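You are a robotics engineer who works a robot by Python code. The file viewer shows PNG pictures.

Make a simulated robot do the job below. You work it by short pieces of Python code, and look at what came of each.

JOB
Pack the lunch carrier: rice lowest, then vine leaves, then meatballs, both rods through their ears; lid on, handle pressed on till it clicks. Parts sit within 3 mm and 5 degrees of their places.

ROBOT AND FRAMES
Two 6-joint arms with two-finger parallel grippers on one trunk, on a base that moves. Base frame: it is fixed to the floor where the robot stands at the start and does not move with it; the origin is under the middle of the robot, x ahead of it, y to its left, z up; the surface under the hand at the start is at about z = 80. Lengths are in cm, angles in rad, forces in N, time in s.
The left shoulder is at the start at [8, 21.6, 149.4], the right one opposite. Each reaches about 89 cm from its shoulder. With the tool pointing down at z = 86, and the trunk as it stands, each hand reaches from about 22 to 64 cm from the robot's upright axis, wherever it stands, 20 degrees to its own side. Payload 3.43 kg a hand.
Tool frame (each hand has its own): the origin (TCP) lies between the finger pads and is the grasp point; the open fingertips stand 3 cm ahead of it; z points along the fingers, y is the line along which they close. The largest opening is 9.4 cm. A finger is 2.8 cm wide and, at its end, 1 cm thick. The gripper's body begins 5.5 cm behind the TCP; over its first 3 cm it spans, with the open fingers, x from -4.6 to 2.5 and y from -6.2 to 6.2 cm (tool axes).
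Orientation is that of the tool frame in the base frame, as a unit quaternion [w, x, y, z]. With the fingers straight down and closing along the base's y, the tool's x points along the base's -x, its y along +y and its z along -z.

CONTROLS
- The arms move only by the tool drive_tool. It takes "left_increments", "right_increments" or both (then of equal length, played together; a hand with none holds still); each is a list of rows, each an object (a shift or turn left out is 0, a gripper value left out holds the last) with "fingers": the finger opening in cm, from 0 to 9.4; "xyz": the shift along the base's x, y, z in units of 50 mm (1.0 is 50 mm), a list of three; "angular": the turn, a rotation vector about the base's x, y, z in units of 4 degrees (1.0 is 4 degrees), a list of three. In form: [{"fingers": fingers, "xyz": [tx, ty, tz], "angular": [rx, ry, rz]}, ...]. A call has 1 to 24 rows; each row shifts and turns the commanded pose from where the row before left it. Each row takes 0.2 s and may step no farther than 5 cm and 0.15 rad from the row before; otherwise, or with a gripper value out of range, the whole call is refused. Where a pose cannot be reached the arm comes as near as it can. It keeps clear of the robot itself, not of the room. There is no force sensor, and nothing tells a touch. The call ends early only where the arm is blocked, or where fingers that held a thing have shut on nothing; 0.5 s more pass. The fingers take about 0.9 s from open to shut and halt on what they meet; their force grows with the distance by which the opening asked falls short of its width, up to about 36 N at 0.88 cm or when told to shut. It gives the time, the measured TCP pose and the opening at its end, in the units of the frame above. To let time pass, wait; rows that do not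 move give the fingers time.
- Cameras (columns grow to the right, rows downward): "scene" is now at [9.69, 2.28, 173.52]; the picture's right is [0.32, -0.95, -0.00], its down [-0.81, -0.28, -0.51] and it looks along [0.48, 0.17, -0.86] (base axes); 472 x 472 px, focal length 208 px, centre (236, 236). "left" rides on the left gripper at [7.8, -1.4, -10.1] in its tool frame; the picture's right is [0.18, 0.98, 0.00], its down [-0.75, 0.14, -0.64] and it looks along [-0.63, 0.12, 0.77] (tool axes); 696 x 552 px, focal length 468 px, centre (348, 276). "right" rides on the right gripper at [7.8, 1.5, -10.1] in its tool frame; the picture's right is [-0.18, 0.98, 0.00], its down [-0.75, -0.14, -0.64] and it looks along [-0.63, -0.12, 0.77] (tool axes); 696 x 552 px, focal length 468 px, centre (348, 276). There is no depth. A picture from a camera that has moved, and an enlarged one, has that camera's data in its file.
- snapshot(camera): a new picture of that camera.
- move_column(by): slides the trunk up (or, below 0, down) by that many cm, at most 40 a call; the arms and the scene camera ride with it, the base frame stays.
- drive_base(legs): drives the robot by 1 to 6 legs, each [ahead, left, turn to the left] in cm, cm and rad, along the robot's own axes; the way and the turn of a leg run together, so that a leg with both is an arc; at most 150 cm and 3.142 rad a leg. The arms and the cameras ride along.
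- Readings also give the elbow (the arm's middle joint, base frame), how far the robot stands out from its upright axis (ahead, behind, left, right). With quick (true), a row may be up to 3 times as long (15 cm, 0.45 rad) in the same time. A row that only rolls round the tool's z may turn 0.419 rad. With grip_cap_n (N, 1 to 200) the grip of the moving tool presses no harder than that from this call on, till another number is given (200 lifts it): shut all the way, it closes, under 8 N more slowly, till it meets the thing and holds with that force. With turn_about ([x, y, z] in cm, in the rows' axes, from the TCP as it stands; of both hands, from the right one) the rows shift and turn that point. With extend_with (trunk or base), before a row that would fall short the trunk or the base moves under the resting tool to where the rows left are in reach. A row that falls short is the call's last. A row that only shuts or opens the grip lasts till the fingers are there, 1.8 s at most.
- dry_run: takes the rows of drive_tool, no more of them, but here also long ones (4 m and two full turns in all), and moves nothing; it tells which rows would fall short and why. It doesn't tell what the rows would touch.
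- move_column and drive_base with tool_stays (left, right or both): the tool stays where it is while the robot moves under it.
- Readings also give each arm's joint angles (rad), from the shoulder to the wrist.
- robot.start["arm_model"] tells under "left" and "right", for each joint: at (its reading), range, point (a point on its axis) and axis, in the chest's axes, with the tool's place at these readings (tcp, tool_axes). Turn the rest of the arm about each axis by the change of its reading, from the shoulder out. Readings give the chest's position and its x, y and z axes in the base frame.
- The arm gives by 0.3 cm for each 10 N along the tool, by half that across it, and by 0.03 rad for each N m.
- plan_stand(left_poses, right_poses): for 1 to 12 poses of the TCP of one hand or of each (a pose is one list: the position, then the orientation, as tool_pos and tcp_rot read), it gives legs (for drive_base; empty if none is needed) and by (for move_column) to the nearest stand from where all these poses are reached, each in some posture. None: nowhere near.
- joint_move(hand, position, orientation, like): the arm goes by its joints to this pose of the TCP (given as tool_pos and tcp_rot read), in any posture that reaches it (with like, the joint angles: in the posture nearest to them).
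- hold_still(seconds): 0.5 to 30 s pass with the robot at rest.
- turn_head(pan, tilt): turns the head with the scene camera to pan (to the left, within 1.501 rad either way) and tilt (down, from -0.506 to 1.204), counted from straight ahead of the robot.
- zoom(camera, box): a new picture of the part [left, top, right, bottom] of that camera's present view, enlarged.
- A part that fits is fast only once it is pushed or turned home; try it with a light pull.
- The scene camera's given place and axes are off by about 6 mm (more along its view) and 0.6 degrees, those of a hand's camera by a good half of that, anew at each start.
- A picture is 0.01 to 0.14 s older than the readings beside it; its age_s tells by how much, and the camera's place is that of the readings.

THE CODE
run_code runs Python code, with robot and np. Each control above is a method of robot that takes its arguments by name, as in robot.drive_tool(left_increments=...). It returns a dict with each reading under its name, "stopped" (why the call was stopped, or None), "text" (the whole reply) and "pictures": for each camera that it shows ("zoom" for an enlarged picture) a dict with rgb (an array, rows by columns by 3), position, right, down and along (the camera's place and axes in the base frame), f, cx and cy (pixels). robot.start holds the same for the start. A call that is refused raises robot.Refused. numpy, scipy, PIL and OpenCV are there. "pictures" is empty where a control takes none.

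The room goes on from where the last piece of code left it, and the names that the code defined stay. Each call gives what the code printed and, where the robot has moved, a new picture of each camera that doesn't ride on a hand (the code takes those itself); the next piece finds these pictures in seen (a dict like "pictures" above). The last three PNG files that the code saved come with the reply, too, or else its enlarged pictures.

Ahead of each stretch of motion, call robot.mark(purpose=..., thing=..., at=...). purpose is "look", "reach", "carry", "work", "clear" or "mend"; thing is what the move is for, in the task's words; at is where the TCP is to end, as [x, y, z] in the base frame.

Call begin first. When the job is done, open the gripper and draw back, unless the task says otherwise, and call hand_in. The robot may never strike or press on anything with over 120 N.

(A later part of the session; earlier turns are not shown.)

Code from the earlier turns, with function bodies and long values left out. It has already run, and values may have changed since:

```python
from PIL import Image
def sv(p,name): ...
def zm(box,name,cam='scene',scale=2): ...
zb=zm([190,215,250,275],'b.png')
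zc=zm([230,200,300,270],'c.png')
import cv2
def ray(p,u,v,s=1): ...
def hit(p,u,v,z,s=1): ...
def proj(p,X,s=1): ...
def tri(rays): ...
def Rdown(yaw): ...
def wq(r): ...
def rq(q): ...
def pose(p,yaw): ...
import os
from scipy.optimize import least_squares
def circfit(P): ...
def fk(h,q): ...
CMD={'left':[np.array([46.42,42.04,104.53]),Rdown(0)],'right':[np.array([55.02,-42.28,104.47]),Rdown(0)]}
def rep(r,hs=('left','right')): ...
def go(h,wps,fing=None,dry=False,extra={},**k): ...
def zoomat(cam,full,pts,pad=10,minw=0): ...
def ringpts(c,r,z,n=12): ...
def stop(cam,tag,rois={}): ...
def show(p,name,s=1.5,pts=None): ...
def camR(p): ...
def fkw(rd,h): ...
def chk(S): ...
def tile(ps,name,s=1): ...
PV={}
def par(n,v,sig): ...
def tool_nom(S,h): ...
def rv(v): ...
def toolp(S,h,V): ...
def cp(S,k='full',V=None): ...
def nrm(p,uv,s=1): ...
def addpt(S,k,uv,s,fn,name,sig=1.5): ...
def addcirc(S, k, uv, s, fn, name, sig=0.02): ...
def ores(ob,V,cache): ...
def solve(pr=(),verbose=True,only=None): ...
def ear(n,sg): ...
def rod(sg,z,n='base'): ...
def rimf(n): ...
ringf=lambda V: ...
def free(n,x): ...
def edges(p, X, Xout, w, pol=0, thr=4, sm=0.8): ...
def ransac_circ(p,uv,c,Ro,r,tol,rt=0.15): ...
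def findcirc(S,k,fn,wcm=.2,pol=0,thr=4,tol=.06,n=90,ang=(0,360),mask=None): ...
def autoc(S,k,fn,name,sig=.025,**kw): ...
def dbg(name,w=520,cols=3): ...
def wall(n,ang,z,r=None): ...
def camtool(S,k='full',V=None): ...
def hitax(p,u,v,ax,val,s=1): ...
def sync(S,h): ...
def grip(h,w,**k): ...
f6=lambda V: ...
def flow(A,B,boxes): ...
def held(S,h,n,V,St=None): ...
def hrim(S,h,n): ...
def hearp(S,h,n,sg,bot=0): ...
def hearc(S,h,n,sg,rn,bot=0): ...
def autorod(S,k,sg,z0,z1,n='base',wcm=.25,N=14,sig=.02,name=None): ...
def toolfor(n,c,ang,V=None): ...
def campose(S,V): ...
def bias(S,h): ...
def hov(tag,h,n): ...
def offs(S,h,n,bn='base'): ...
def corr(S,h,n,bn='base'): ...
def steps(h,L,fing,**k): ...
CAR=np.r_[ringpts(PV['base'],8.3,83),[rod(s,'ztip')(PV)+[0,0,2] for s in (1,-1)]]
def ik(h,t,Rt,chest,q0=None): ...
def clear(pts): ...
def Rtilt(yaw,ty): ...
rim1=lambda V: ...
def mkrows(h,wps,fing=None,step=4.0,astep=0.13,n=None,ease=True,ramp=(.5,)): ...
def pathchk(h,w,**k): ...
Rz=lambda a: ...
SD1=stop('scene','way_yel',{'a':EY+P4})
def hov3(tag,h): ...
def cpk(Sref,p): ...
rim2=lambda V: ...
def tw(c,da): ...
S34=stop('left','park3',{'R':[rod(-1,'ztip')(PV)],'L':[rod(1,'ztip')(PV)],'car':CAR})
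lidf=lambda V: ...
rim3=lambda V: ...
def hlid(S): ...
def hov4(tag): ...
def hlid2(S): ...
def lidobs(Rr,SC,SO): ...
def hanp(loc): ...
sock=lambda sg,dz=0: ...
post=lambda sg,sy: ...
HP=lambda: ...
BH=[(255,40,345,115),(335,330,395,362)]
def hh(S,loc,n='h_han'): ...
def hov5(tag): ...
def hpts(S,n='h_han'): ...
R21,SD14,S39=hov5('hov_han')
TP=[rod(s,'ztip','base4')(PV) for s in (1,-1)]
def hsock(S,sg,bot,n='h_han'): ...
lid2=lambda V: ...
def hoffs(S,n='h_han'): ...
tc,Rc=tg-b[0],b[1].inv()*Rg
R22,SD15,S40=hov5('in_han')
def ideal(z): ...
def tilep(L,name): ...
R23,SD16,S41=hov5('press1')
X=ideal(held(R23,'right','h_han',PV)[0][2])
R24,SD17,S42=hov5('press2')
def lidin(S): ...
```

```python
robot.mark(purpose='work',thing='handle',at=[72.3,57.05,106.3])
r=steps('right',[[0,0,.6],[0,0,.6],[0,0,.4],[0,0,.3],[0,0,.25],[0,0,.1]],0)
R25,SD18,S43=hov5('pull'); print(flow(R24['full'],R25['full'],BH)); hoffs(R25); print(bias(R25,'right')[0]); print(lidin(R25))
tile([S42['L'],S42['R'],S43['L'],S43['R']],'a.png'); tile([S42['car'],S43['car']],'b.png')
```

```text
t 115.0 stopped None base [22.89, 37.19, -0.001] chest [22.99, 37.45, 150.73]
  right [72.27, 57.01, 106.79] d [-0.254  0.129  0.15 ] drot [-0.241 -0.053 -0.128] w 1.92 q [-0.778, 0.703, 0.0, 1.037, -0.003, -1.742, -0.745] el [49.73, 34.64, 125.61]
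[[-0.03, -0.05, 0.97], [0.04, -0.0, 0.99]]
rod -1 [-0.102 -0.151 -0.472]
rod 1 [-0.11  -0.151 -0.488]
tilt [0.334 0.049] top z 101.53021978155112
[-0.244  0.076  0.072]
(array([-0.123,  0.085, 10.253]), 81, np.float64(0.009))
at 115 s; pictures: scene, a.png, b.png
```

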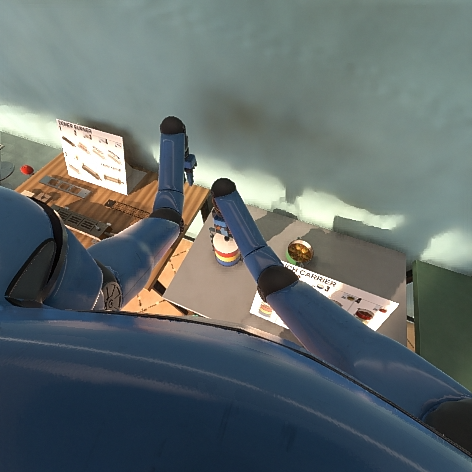

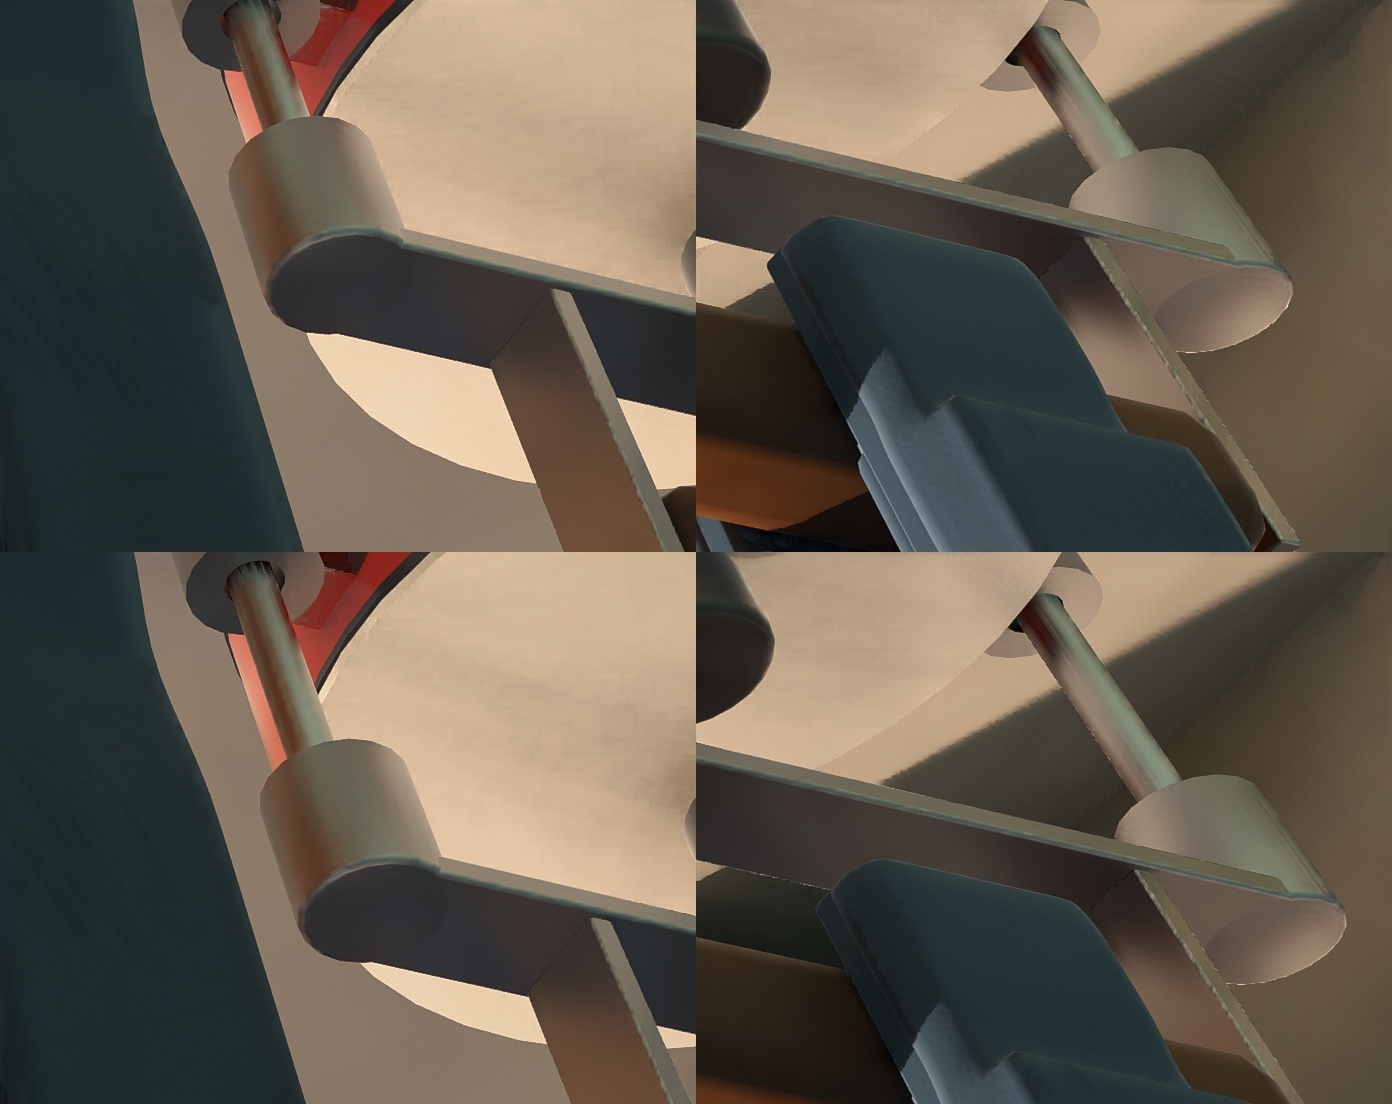

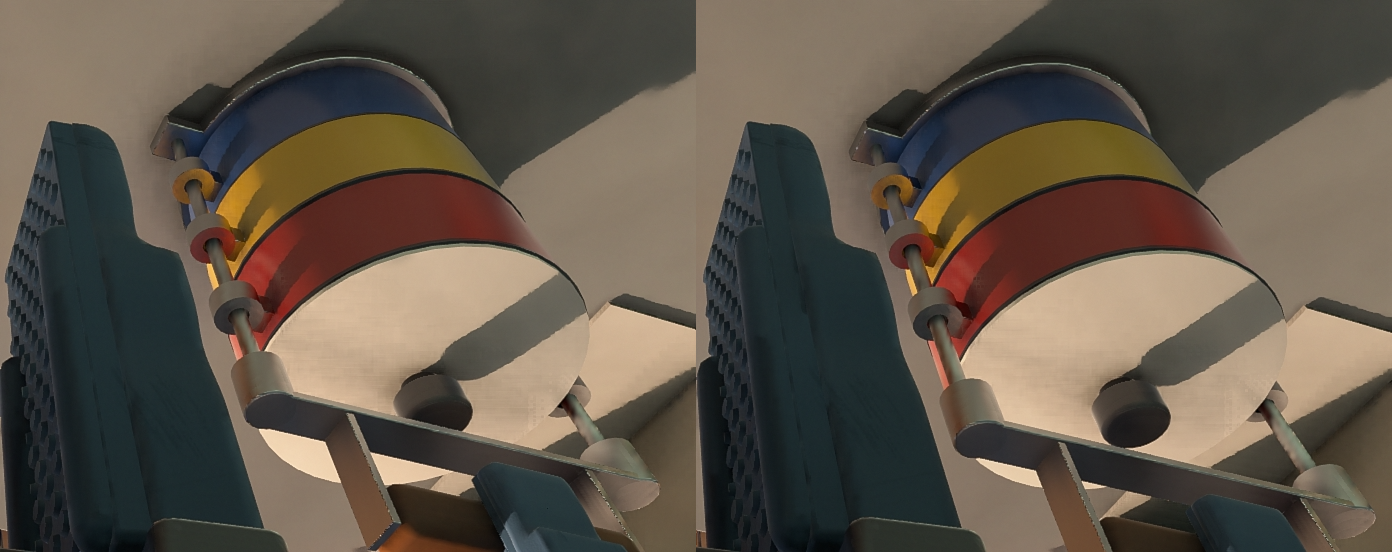

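```python
im=np.asarray(zc['rgb']).astype(np.uint8)[230:400,20:150]
Image.fromarray(cv2.resize(im,None,fx=7,fy=7,interpolation=cv2.INTER_CUBIC)).save('a.png')
im=np.asarray(zb['rgb']).astype(np.uint8)[135:290,200:305]
Image.fromarray(cv2.resize(im,None,fx=7,fy=7,interpolation=cv2.INTER_CUBIC)).save('b.png')
```

```text
at 115 s; pictures: a.png, b.png
```

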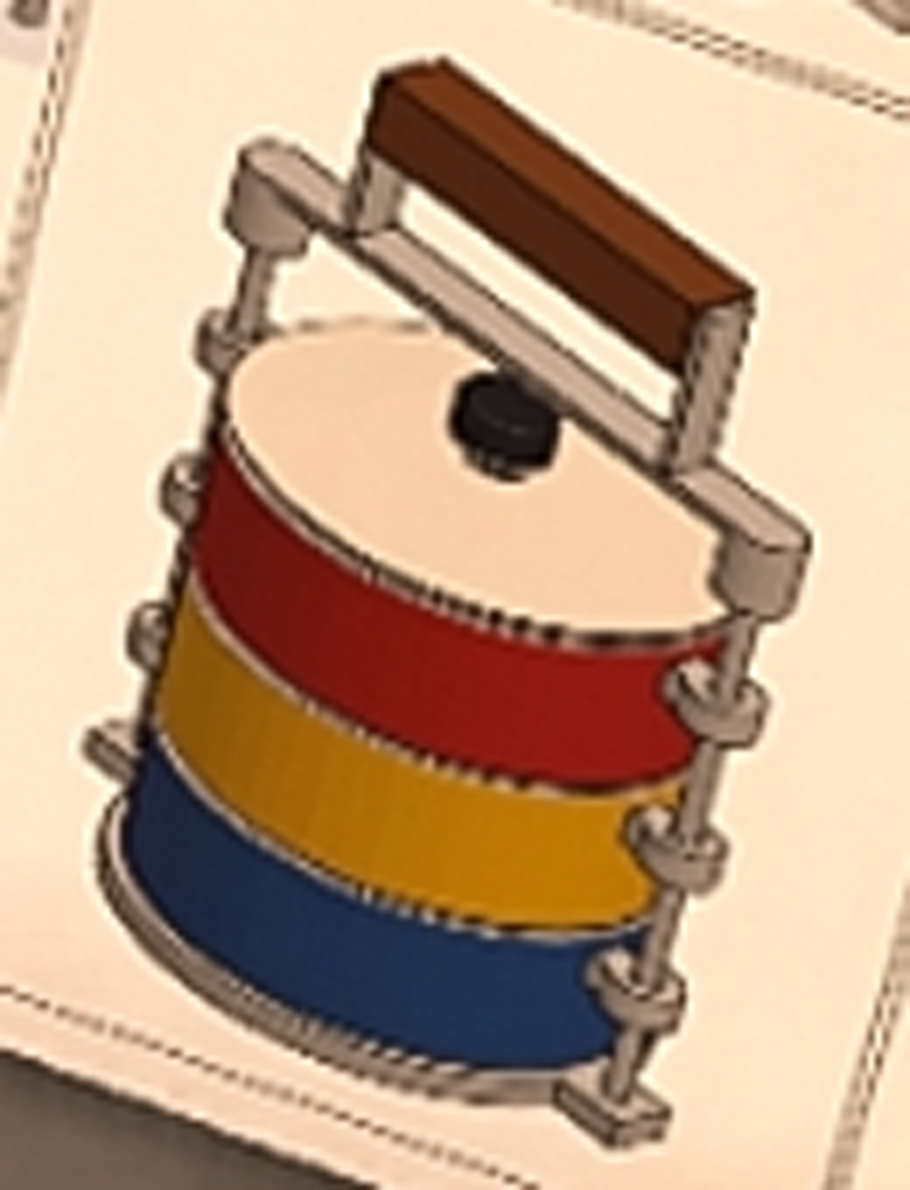

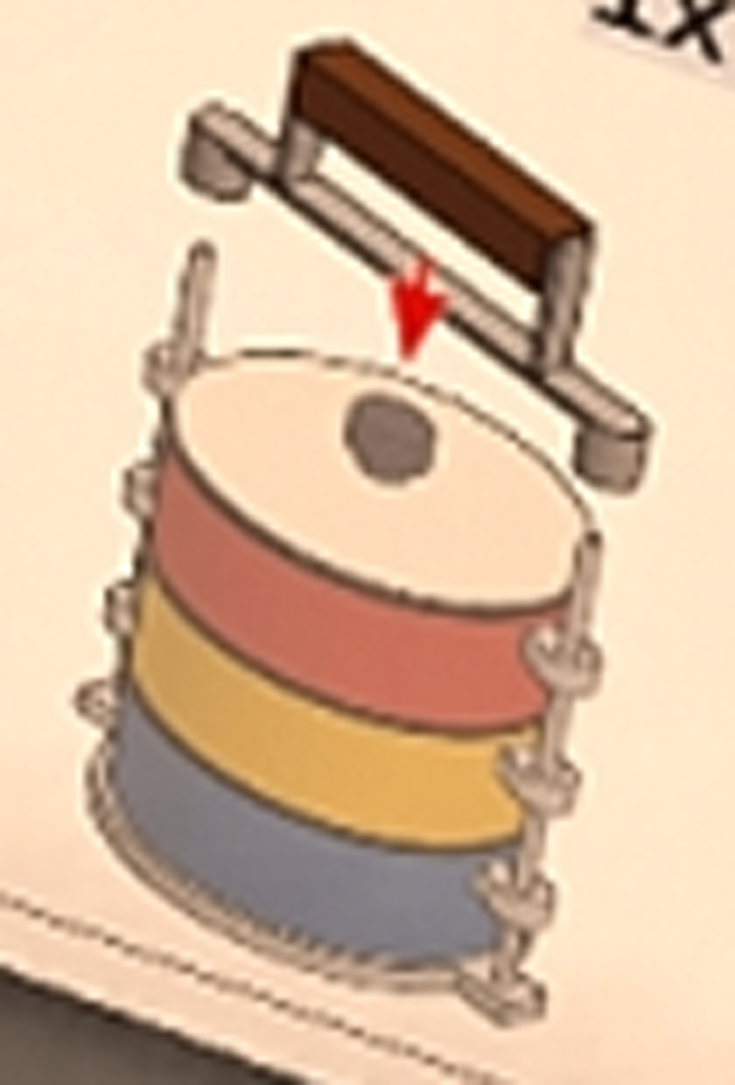

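```python
robot.mark(purpose='mend',thing='handle',at=[72.3,57.05,109.2])
r=steps('right',[[0,0,.6],[0,0,1.2],[0,0,.6]],0)
R26,SD19,S44=hov5('clear'); print(flow(R25['full'],R26['full'],BH)); hoffs(R26); print(lidin(R26))
X=np.r_[ideal(held(R26,'right','h_han',PV)[0][2]),[rod(s,'ztip','base4')(PV) for s in (1,-1)]]
tilep([(S44[k],proj(cpk(S39,S44[k]),X)) for k in 'LR'],'a.png')
```

```text
t 115.8 stopped None base [22.89, 37.19, -0.001] chest [22.98, 37.45, 150.73]
  right [72.45, 56.86, 109.2] d [-0.074 -0.021  0.16 ] drot [-0.242 -0.054  0.034] w 1.92 q [-0.778, 0.71, 0.0, 1.098, -0.003, -1.81, -0.747] el [49.66, 34.56, 125.57]
[[-0.06, -0.02, 0.95], [0.07, 0.02, 0.95]]
rod -1 [-0.042 -0.224  1.898]
rod 1 [-0.074 -0.222  1.883]
tilt [0.335 0.046] top z 103.90011615285665
(array([-0.208,  0.101, 12.584]), 82, np.float64(0.009))
at 116 s; pictures: scene, a.png
```

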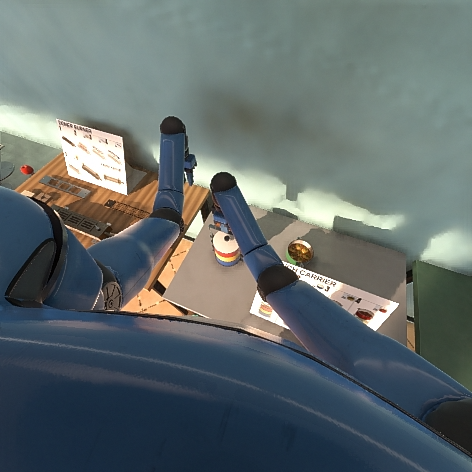

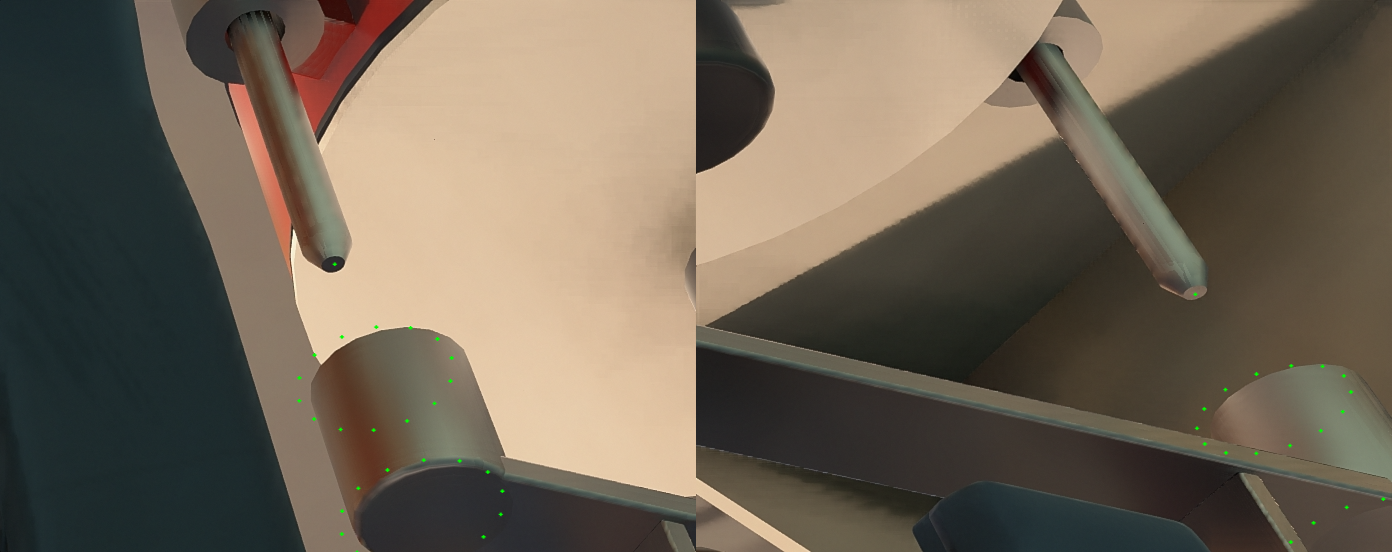

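```python
robot.mark(purpose='work',thing='handle',at=[72.3,57.05,105.75])
r=steps('right',[[0,.04,-.6],[0,0,-.8],[0,0,-.55],[0,0,-.45]],0)
R27=stop('right','in_han2'); hoffs(R27); li=lidin(R27); print(li,bias(R27,'right')[0])
assert li[0][2]<10.45
r=steps('right',[[0,0,-.45],[0,0,-.45],[0,0,-.45],[0,0,-.4],[0,0,-.35],[0,0,-.25],[0,0,0],[0,0,0],[0,0,0]],0)
R28,SD20,S45=hov5('press3'); print(flow(R26['full'],R28['full'],BH)); hoffs(R28); print(lidin(R28),bias(R28,'right')[0])
tile([S45['L'],S45['R']],'a.png')
```

```text
t 116.9 stopped None base [22.89, 37.19, -0.001] chest [22.96, 37.43, 150.73]
  right [72.29, 57.0, 106.76] d [-0.234  0.079  0.12 ] drot [-0.242 -0.054  0.034] w 1.92 q [-0.78, 0.705, 0.0, 1.033, -0.003, -1.74, -0.744] el [49.43, 34.89, 125.44]
rod -1 [-0.119 -0.105 -0.464]
rod 1 [-0.145 -0.103 -0.473]
tilt [0.336 0.022] top z 101.54121728947877
(array([-0.099, -0.03 , 10.275]), 81, np.float64(0.0088)) [-0.27   0.079  0.083]
t 118.8 stopped None base [22.89, 37.19, -0.001] chest [22.62, 37.21, 150.78]
  right [72.33, 57.17, 105.77] d [-0.194  0.249  1.48 ] drot [-0.162 -0.136  0.034] w 1.92 q [-0.78, 0.717, 0.0, 0.977, -0.003, -1.695, -0.745] el [49.91, 34.87, 125.95]
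[[0.06, -0.0, 0.95], [0.13, -0.05, 0.96]]
rod -1 [-0.061 -0.002 -1.427]
rod 1 [-0.099  0.    -1.417]
tilt [ 0.19 -0.05] top z 100.5877152789215
(array([-0.003,  0.068,  9.256]), 80, np.float64(0.0098)) [-0.236  0.173  1.48 ]
at 119 s; pictures: scene, a.png
```

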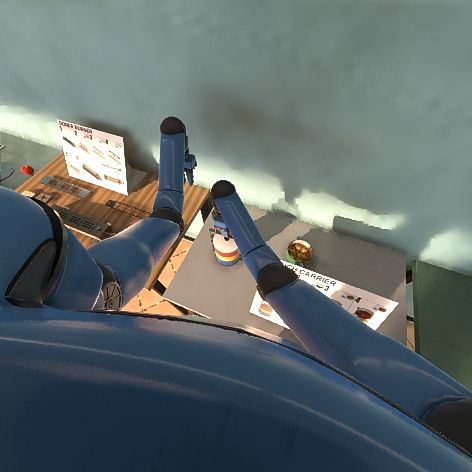

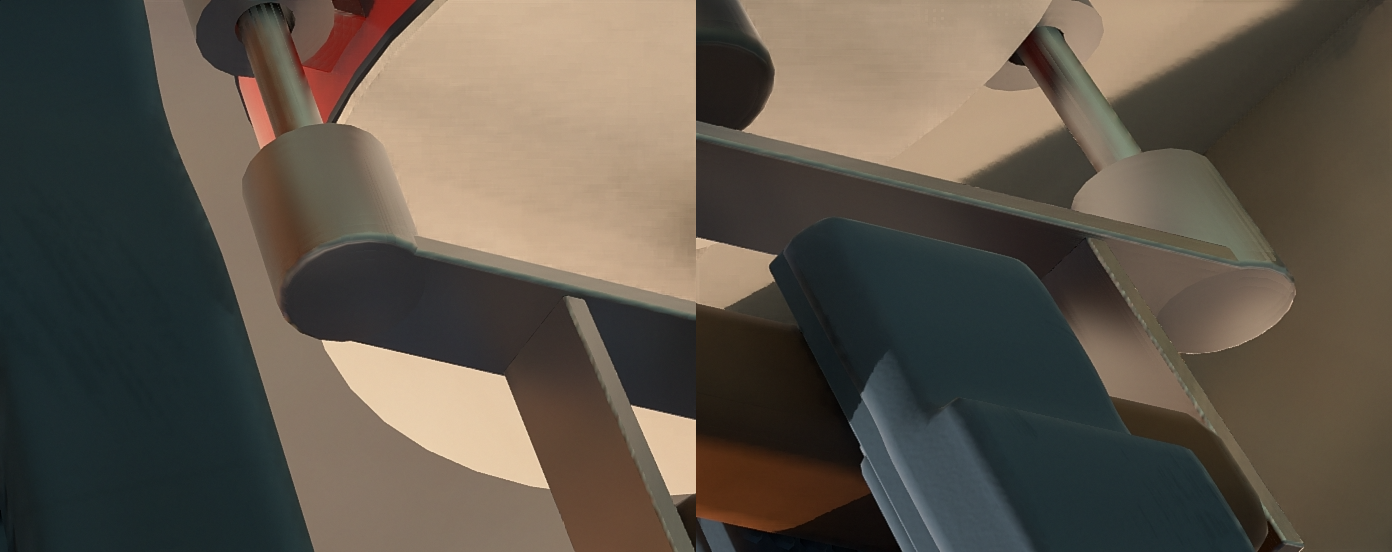

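```python
robot.mark(purpose='work',thing='handle',at=[72.3,57.05,106.0])
r=steps('right',[[0,0,.5],[0,0,.5],[0,0,.35],[0,0,.2],[0,0,.1],[0,0,0]],0)
R29,SD21,S46=hov5('pull2'); print(flow(R28['full'],R29['full'],BH)); hoffs(R29); print(lidin(R29),bias(R29,'right')[0])
tile([S46['L'],S46['R']],'a.png')
```

```text
t 120.1 stopped None base [22.9, 37.2, -0.001] chest [23.04, 37.52, 150.81]
  right [72.33, 57.17, 105.78] d [-0.194  0.249 -0.16 ] drot [-0.162 -0.136  0.034] w 1.92 q [-0.782, 0.702, 0.0, 1.011, -0.005, -1.71, -0.744] el [49.43, 34.38, 125.24]
[[-0.02, 0.02, 1.0], [0.02, -0.01, 1.0]]
rod -1 [-0.049  0.042 -1.394]
rod 1 [-0.093  0.044 -1.384]
tilt [ 0.158 -0.044] top z 100.62088876591307
(array([-0.002,  0.065,  9.262]), 80, np.float64(0.0094)) [-0.232  0.218 -0.137]
at 120 s; pictures: scene, a.png
```

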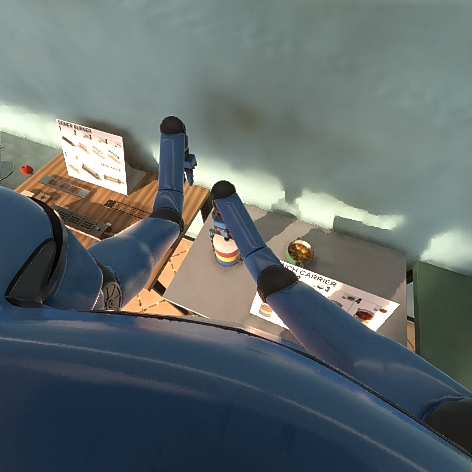

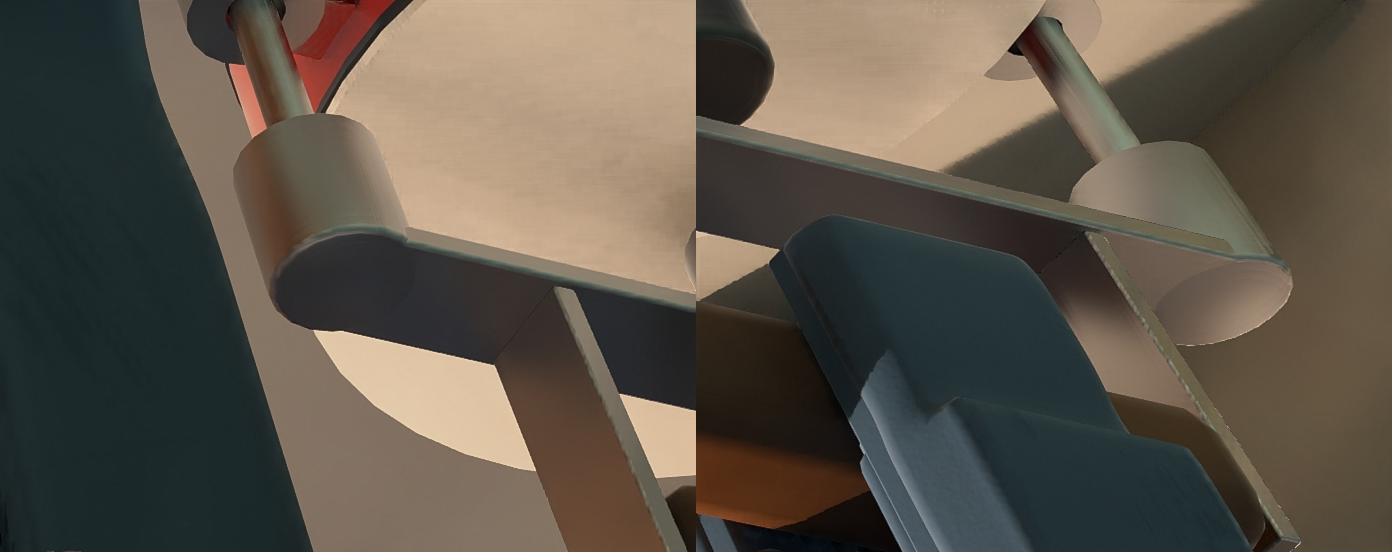

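```python
r=steps('right',[[0,0,.15],[0,0,.15],[0,0,.1]],0)
R30,SD22,S47=hov5('pull3'); print(flow(R29['full'],R30['full'],BH)); hoffs(R30); print(lidin(R30),bias(R30,'right')[0])
tile([S47['L'],S47['R'],S46['car'],S47['car']],'a.png')
```

```text
t 121.2 stopped None base [22.88, 37.19, -0.001] chest [22.87, 37.51, 150.79]
  right [72.24, 57.08, 106.42] d [-0.284  0.159  0.08 ] drot [-0.242 -0.054  0.034] w 1.92 q [-0.782, 0.709, 0.0, 1.021, -0.003, -1.73, -0.744] el [49.43, 34.57, 125.42]
[[-0.02, -0.04, 0.97], [0.03, -0.0, 0.99]]
rod -1 [-0.159  0.086 -0.679]
rod 1 [-0.2    0.088 -0.681]
tilt [ 0.279 -0.004] top z 101.32989326061443
(array([ 0.012,  0.016, 10.091]), 80, np.float64(0.0095)) [-0.325  0.267  0.172]
at 121 s; pictures: scene, a.png
```

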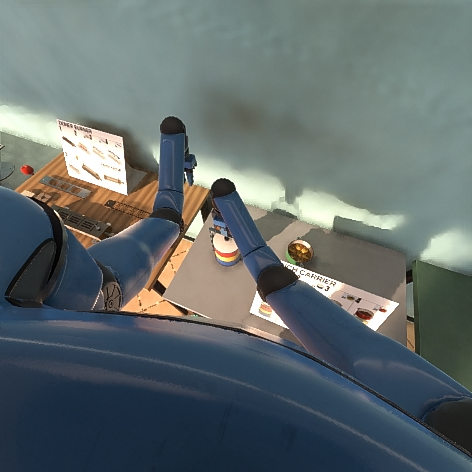

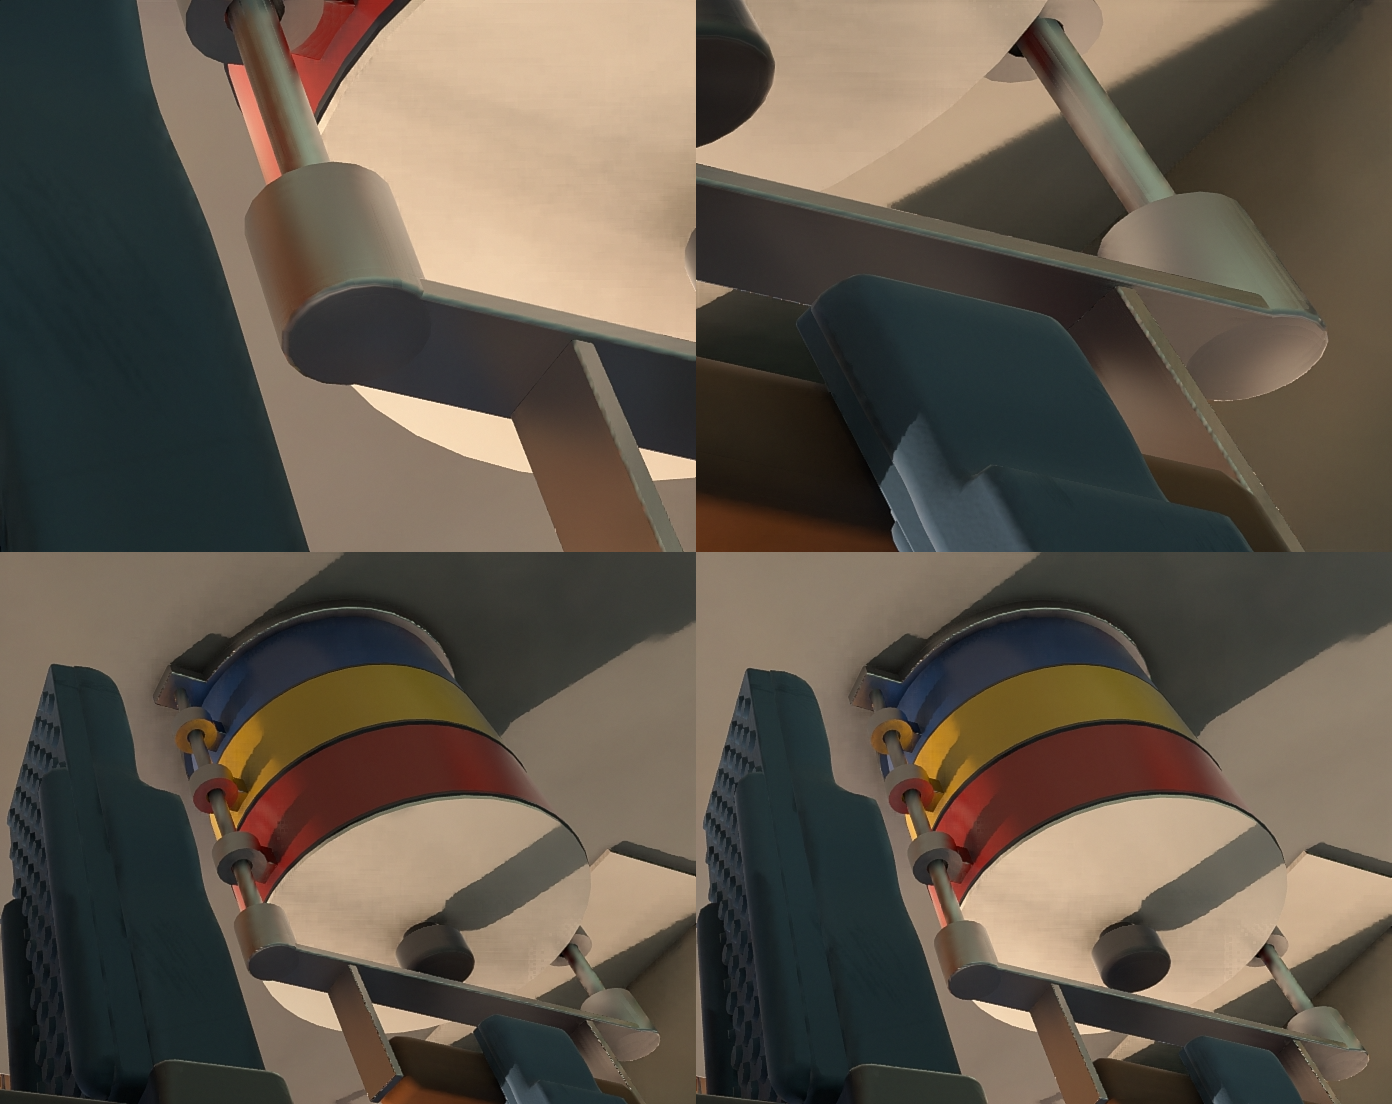

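```python
print(CMD['right'][0])
robot.mark(purpose='mend',thing='handle',at=[72.3,57.05,109.2])
r=steps('right',[[0,0,.7],[0,0,1.3],[0,0,.7],[0,0,0]],0)
robot.mark(purpose='work',thing='handle',at=[72.3,57.05,105.75])
r=steps('right',[[.04,0,-.6],[0,0,-.8],[0,0,-.55],[0,0,-.45]],0)
R31=stop('right','in_han3'); li=lidin(R31); print(li,li[0][2]-CMD['right'][0][2])
assert li[0][2]<10.45
r=steps('right',[[0,0,-.45],[0,0,-.45],[0,0,-.45],[0,0,-.4],[0,0,-.35],[0,0,-.25],[0,0,0],[0,0,0],[0,0,0]],0)
R32=stop('right','press4'); li=lidin(R32); print(li,li[0][2]-CMD['right'][0][2],flow(R31['full'],R32['full'],BH))
r=steps('right',[[0,0,.5],[0,0,.45],[0,0,.3],[0,0,.18],[0,0,.09],[0,0,.04]],0)
R33=stop('right','pull4'); li=lidin(R33); print(li,li[0][2]-CMD['right'][0][2])
r=robot.hold_still(seconds=2); rep(r,('right',))
R34,SD23,S48=hov5('pull5'); li=lidin(R34); print(li,li[0][2]-CMD['right'][0][2])
tile([S48['L'],S48['R']],'a.png')
```

```text
[ 72.524  56.921 106.34 ]
t 122.1 stopped None base [22.89, 37.2, -0.001] chest [22.91, 37.52, 150.79]
  right [72.29, 56.98, 109.14] d [-0.234  0.059  0.1  ] drot [-0.242 -0.054  0.034] w 1.92 q [-0.778, 0.712, 0.0, 1.096, -0.003, -1.81, -0.745] el [49.6, 34.41, 126.02]
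t 123.2 stopped None base [22.89, 37.2, -0.001] chest [22.89, 37.53, 150.79]
  right [72.16, 56.98, 106.69] d [-0.404  0.059  0.05 ] drot [-0.162 -0.136  0.034] w 1.92 q [-0.78, 0.702, 0.0, 1.04, -0.003, -1.742, -0.744] el [49.74, 34.51, 125.7]
(array([-0.132, -0.017, 10.286]), 81, np.float64(0.0095)) -96.35377898880945
t 125.1 stopped None base [22.89, 37.19, -0.001] chest [22.47, 37.39, 150.73]
  right [72.31, 57.14, 105.72] d [-0.254  0.219  1.43 ] drot [-0.162 -0.136  0.034] w 1.92 q [-0.778, 0.719, 0.0, 0.972, -0.003, -1.693, -0.745] el [49.71, 35.04, 126.21]
(array([0.   , 0.057, 9.266]), 80, np.float64(0.009)) -95.02316358444966 [[0.01, -0.06, 0.97], [-0.02, -0.03, 0.99]]
t 126.5 stopped None base [22.89, 37.2, -0.001] chest [22.87, 37.59, 150.76]
  right [72.32, 57.13, 105.73] d [-0.244  0.209 -0.12 ] drot [-0.162 -0.136  0.034] w 1.92 q [-0.78, 0.703, 0.0, 1.007, -0.003, -1.709, -0.745] el [49.71, 34.57, 125.52]
(array([0.003, 0.057, 9.255]), 79, np.float64(0.0088)) -96.59484605125827
t 128.5 stopped None base [22.89, 37.2, -0.001] chest [22.88, 37.58, 150.78]
  right [72.32, 57.13, 105.73] d [-0.244  0.209 -0.12 ] drot [-0.242 -0.054  0.034] w 1.92 q [-0.78, 0.703, 0.0, 1.007, -0.003, -1.709, -0.745] el [49.71, 34.57, 125.52]
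(array([0.001, 0.051, 9.266]), 79, np.float64(0.0084)) -96.58367284845123
at 129 s; pictures: scene, a.png
```

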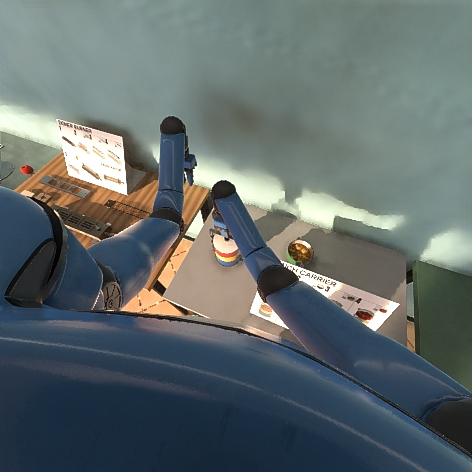

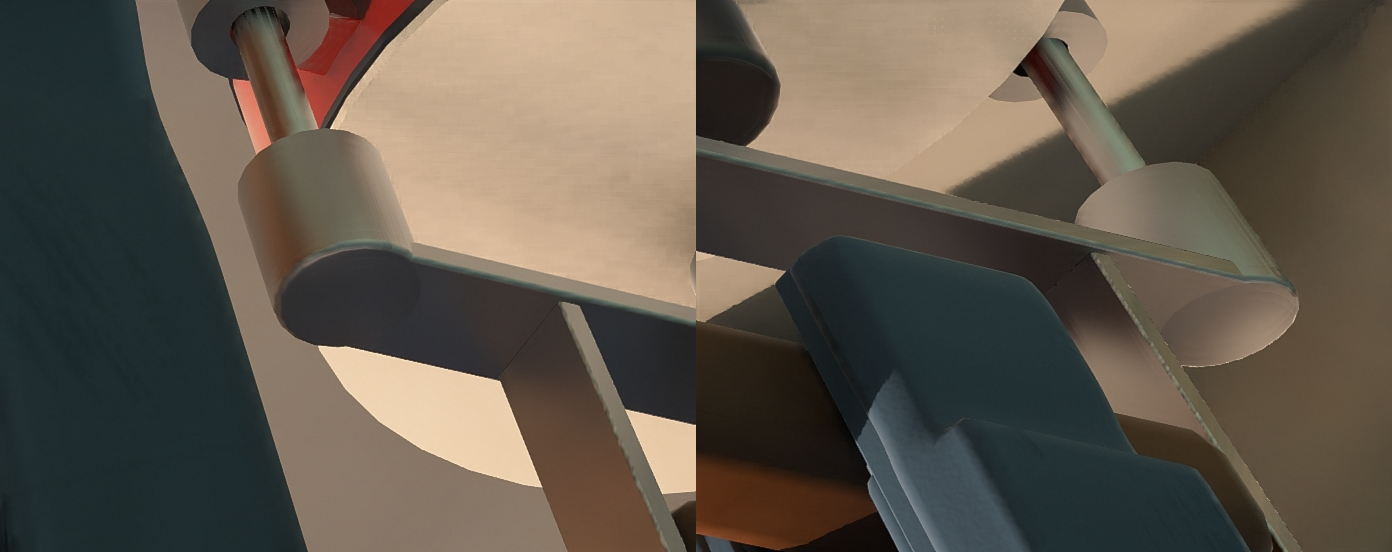

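```python
robot.mark(purpose='clear',thing='handle',at=[82,36,112.5])
r=robot.drive_tool(right_increments=[{'xyz':[0,0,-.07],'fingers':0},{'fingers':0},{'fingers':5}]); CMD['right'][0]=CMD['right'][0]+[0,0,-.35]; rep(r,('right',))
assert r['right_width']>4.5
c=CMD['right']; w=[(c[0]+[0,0,5.5],c[1]),([82,36,112.5],Rdown(66))]
go('right',w,fing=5,dry=True)
r=go('right',w,fing=5,step=3.5)
TP=[rod(s,'ztip','base4')(PV) for s in (1,-1)]
SF=stop('scene','final',{'car':np.r_[CAR,CAR+[0,0,6]],'all':[[50,70,80],[105,70,80],[100,-20,80],[50,-5,80]]}); SF['same']=SD1
SL=stop('left','final',{'R':[TP[1]],'L':[TP[0]],'car':CAR}); SL['tn_left']=toolp(S34,'left',PV)
RF=stop('right','final')
X=ideal(100.58)
show(SF['car'],'a.png',2); tilep([(SL[k],proj(cpk(S39,SL[k]),X)) for k in ('L','R')]+[(SL['car'],None),(RF['full'],None)],'b.png'); show(SF['all'],'c.png',2,pts=proj(cp(SF,'all'),[PV['cTL'],PV['cBL'],PV['grn']]))
```

```text
t 130.7 stopped None base [22.89, 37.2, -0.001] chest [22.87, 37.43, 150.77]
  right [72.33, 57.07, 105.66] d [-0.234  0.149  0.16 ] drot [-0.242 -0.054  0.034] w 5.03 q [-0.78, 0.709, 0.0, 0.993, -0.003, -1.702, -0.745] el [49.69, 34.54, 125.74]
9 every row is in reach
Traceback (most recent call last):
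  File "code74", line 7, in <module>
    r=go('right',w,fing=5,step=3.5)
  File "code8", line 30, in go
    r=robot.drive_tool(**{h+'_increments':rows},**extra)
Refused: row 9 steps farther than a row can; nothing moved
at 131 s; pictures: scene
```

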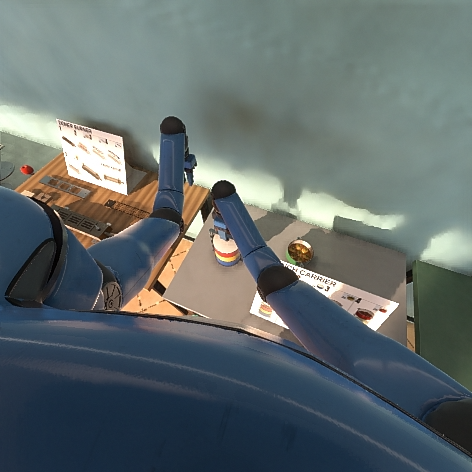

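```python
w=[(c[0]+[0,0,5.5],c[1]),([76,49,112.2],Rdown(80)),([82,36,112.5],Rdown(66))]
print(mkrows('right',w,5,step=3.2)[1])
r=go('right',w,fing=5,step=3.2)
TP=[rod(s,'ztip','base4')(PV) for s in (1,-1)]
SF=stop('scene','final',{'car':np.r_[CAR,CAR+[0,0,6]],'all':[[50,70,80],[105,70,80],[100,-20,80],[50,-5,80]]}); SF['same']=SD1
SL=stop('left','final',{'R':[TP[1]],'L':[TP[0]],'car':CAR}); SL['tn_left']=toolp(S34,'left',PV)
RF=stop('right','final')
X=ideal(100.58)
show(SF['car'],'a.png',2); tilep([(SL[k],proj(cpk(S39,SL[k]),X)) for k in ('L','R')]+[(SL['car'],None),(RF['full'],None)],'b.png'); show(SF['all'],'c.png',2,pts=proj(cp(SF,'all'),[PV['cTL'],PV['cBL'],PV['grn']]))
```

```text
[[ 72.564  56.921 105.5  ]
 [ 72.564  56.921 107.595]
 [ 72.564  56.921 110.698]
 [ 73.017  55.864 111.533]
 [ 74.474  52.485 111.983]
 [ 76.021  48.953 112.202]
 [ 77.315  46.073 112.314]
 [ 78.627  43.194 112.402]
 [ 79.96   40.316 112.464]
 [ 81.314  37.438 112.496]
 [ 82.     36.    112.5  ]]
t 133.2 stopped None base [22.89, 37.19, -0.001] chest [22.88, 37.43, 150.77]
  right [81.56, 36.15, 112.5] d [-0.44  0.15  0.  ] drot [-0.13  -0.221 -0.337] w 5.03 q [-0.375, 0.618, 0.0, 1.377, -0.003, -1.993, -0.77] el [53.21, 24.6, 123.59]
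at 133 s; pictures: scene, a.png, b.png, c.png
```

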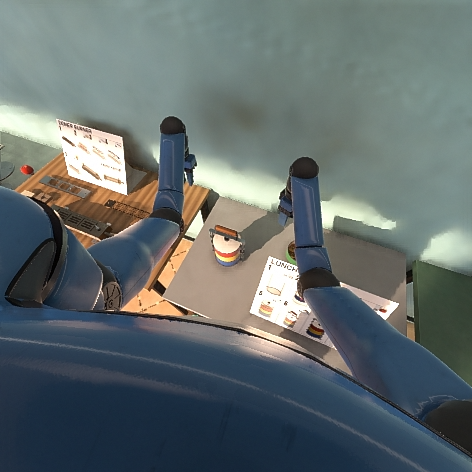

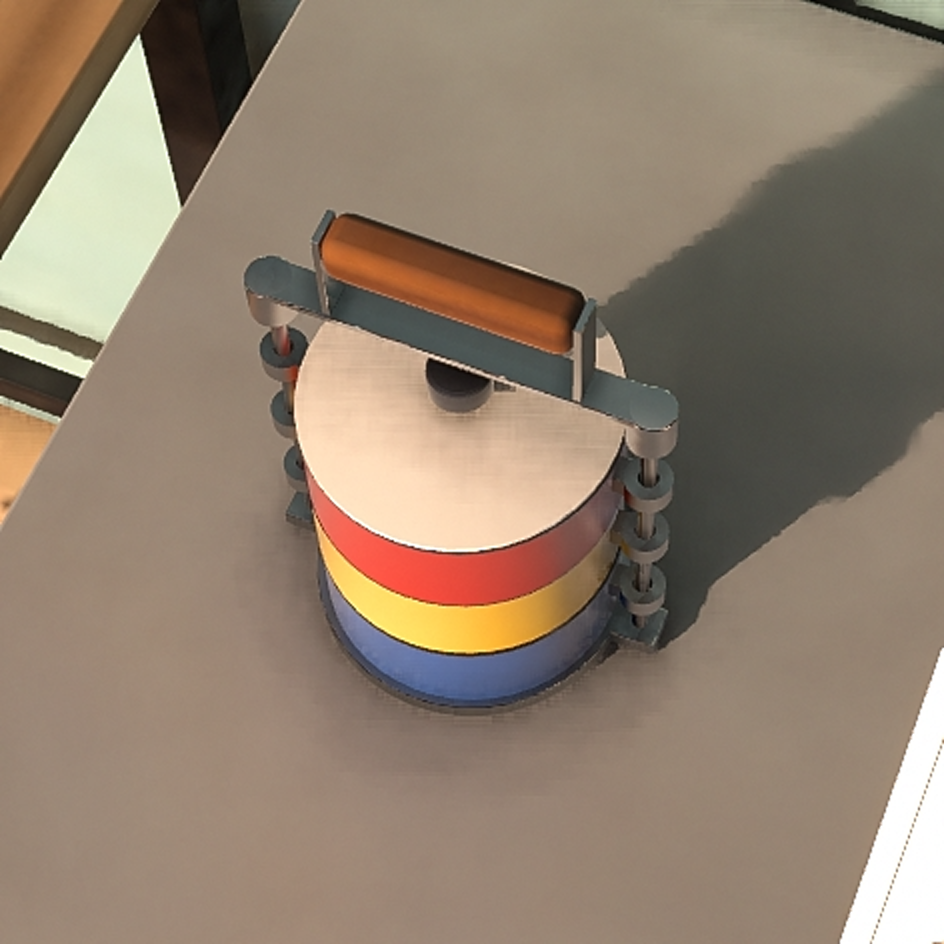

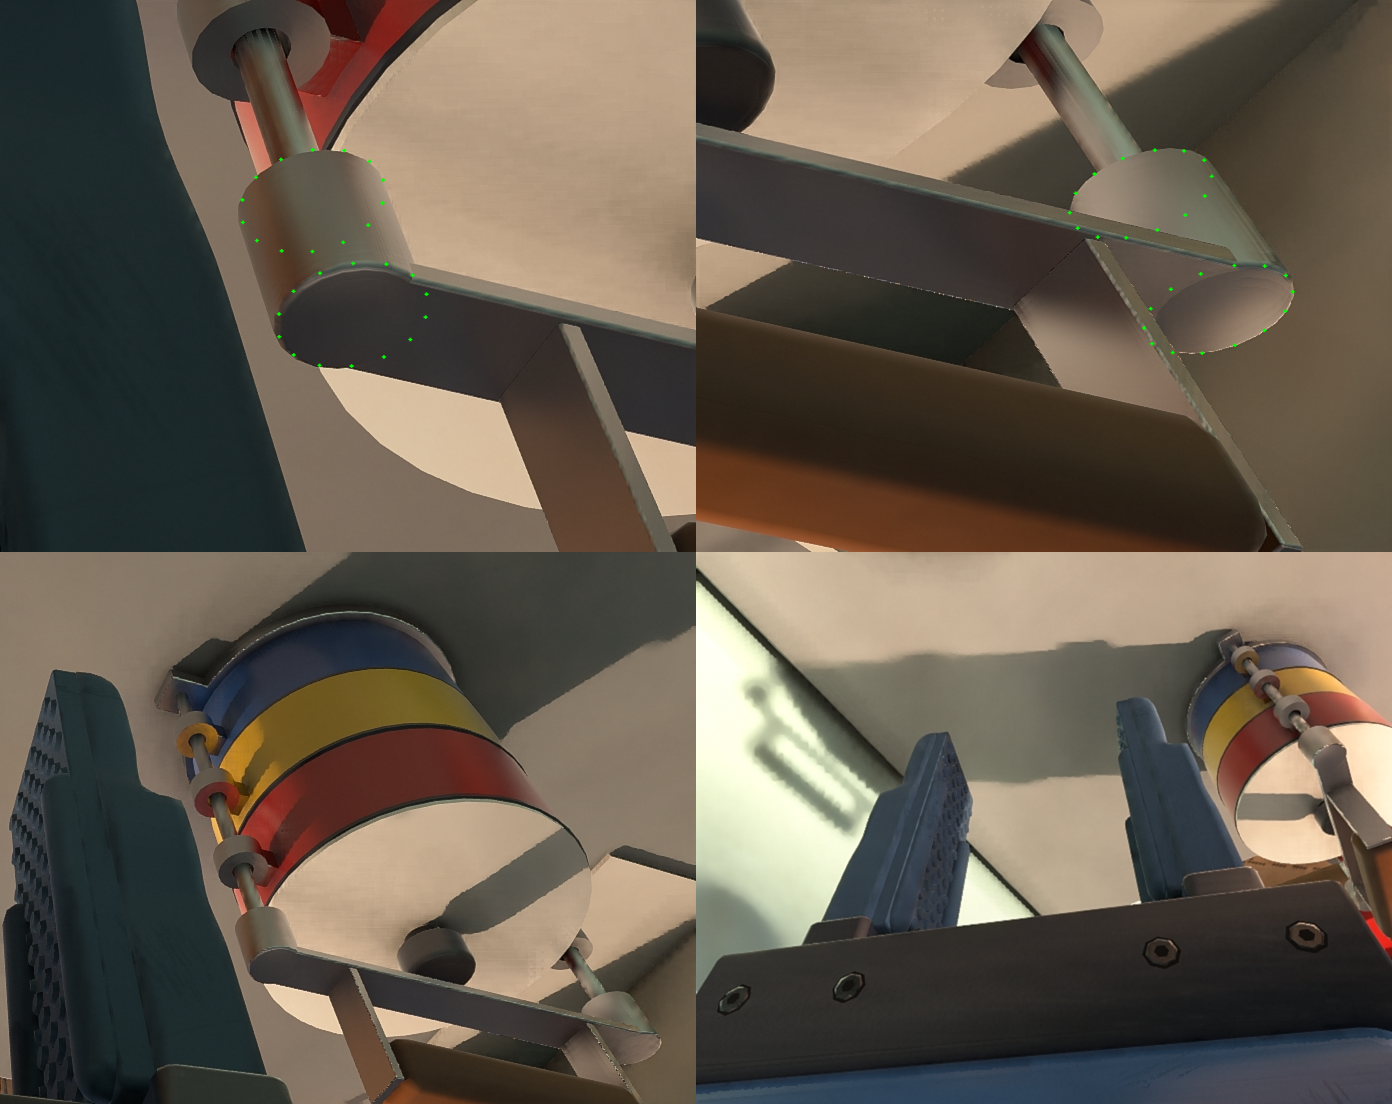

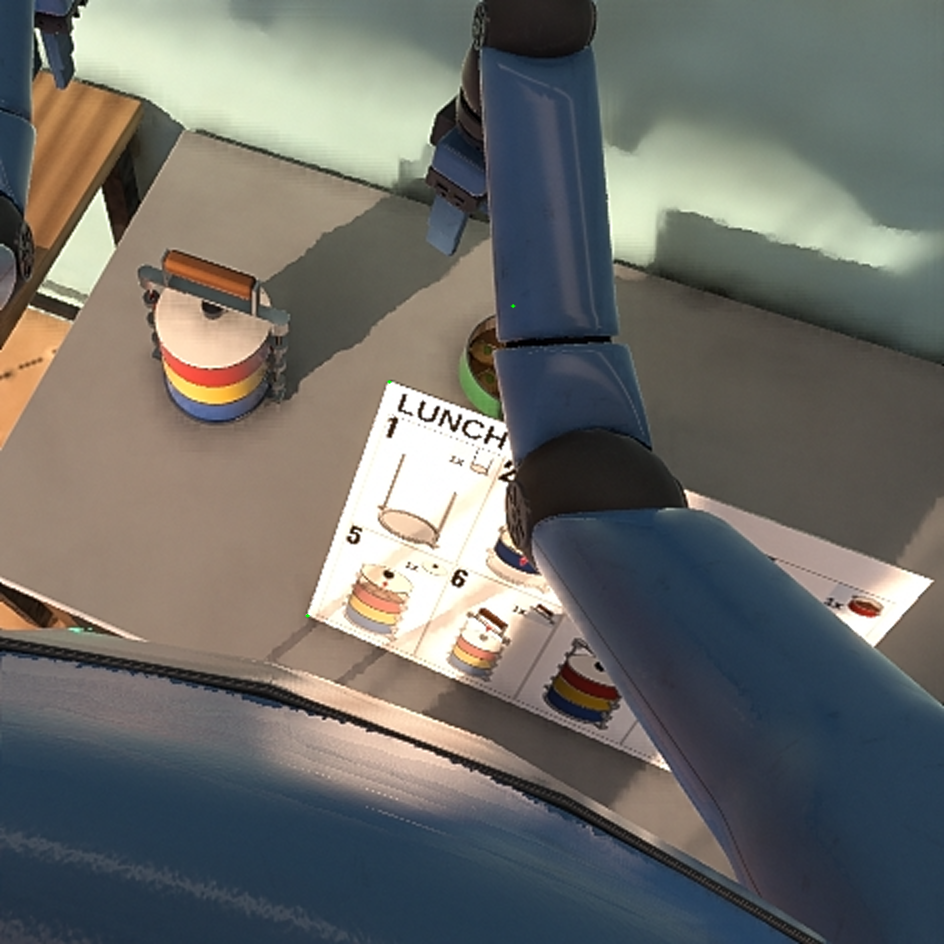

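Request:
hand_in()

```text
Handed in.
```

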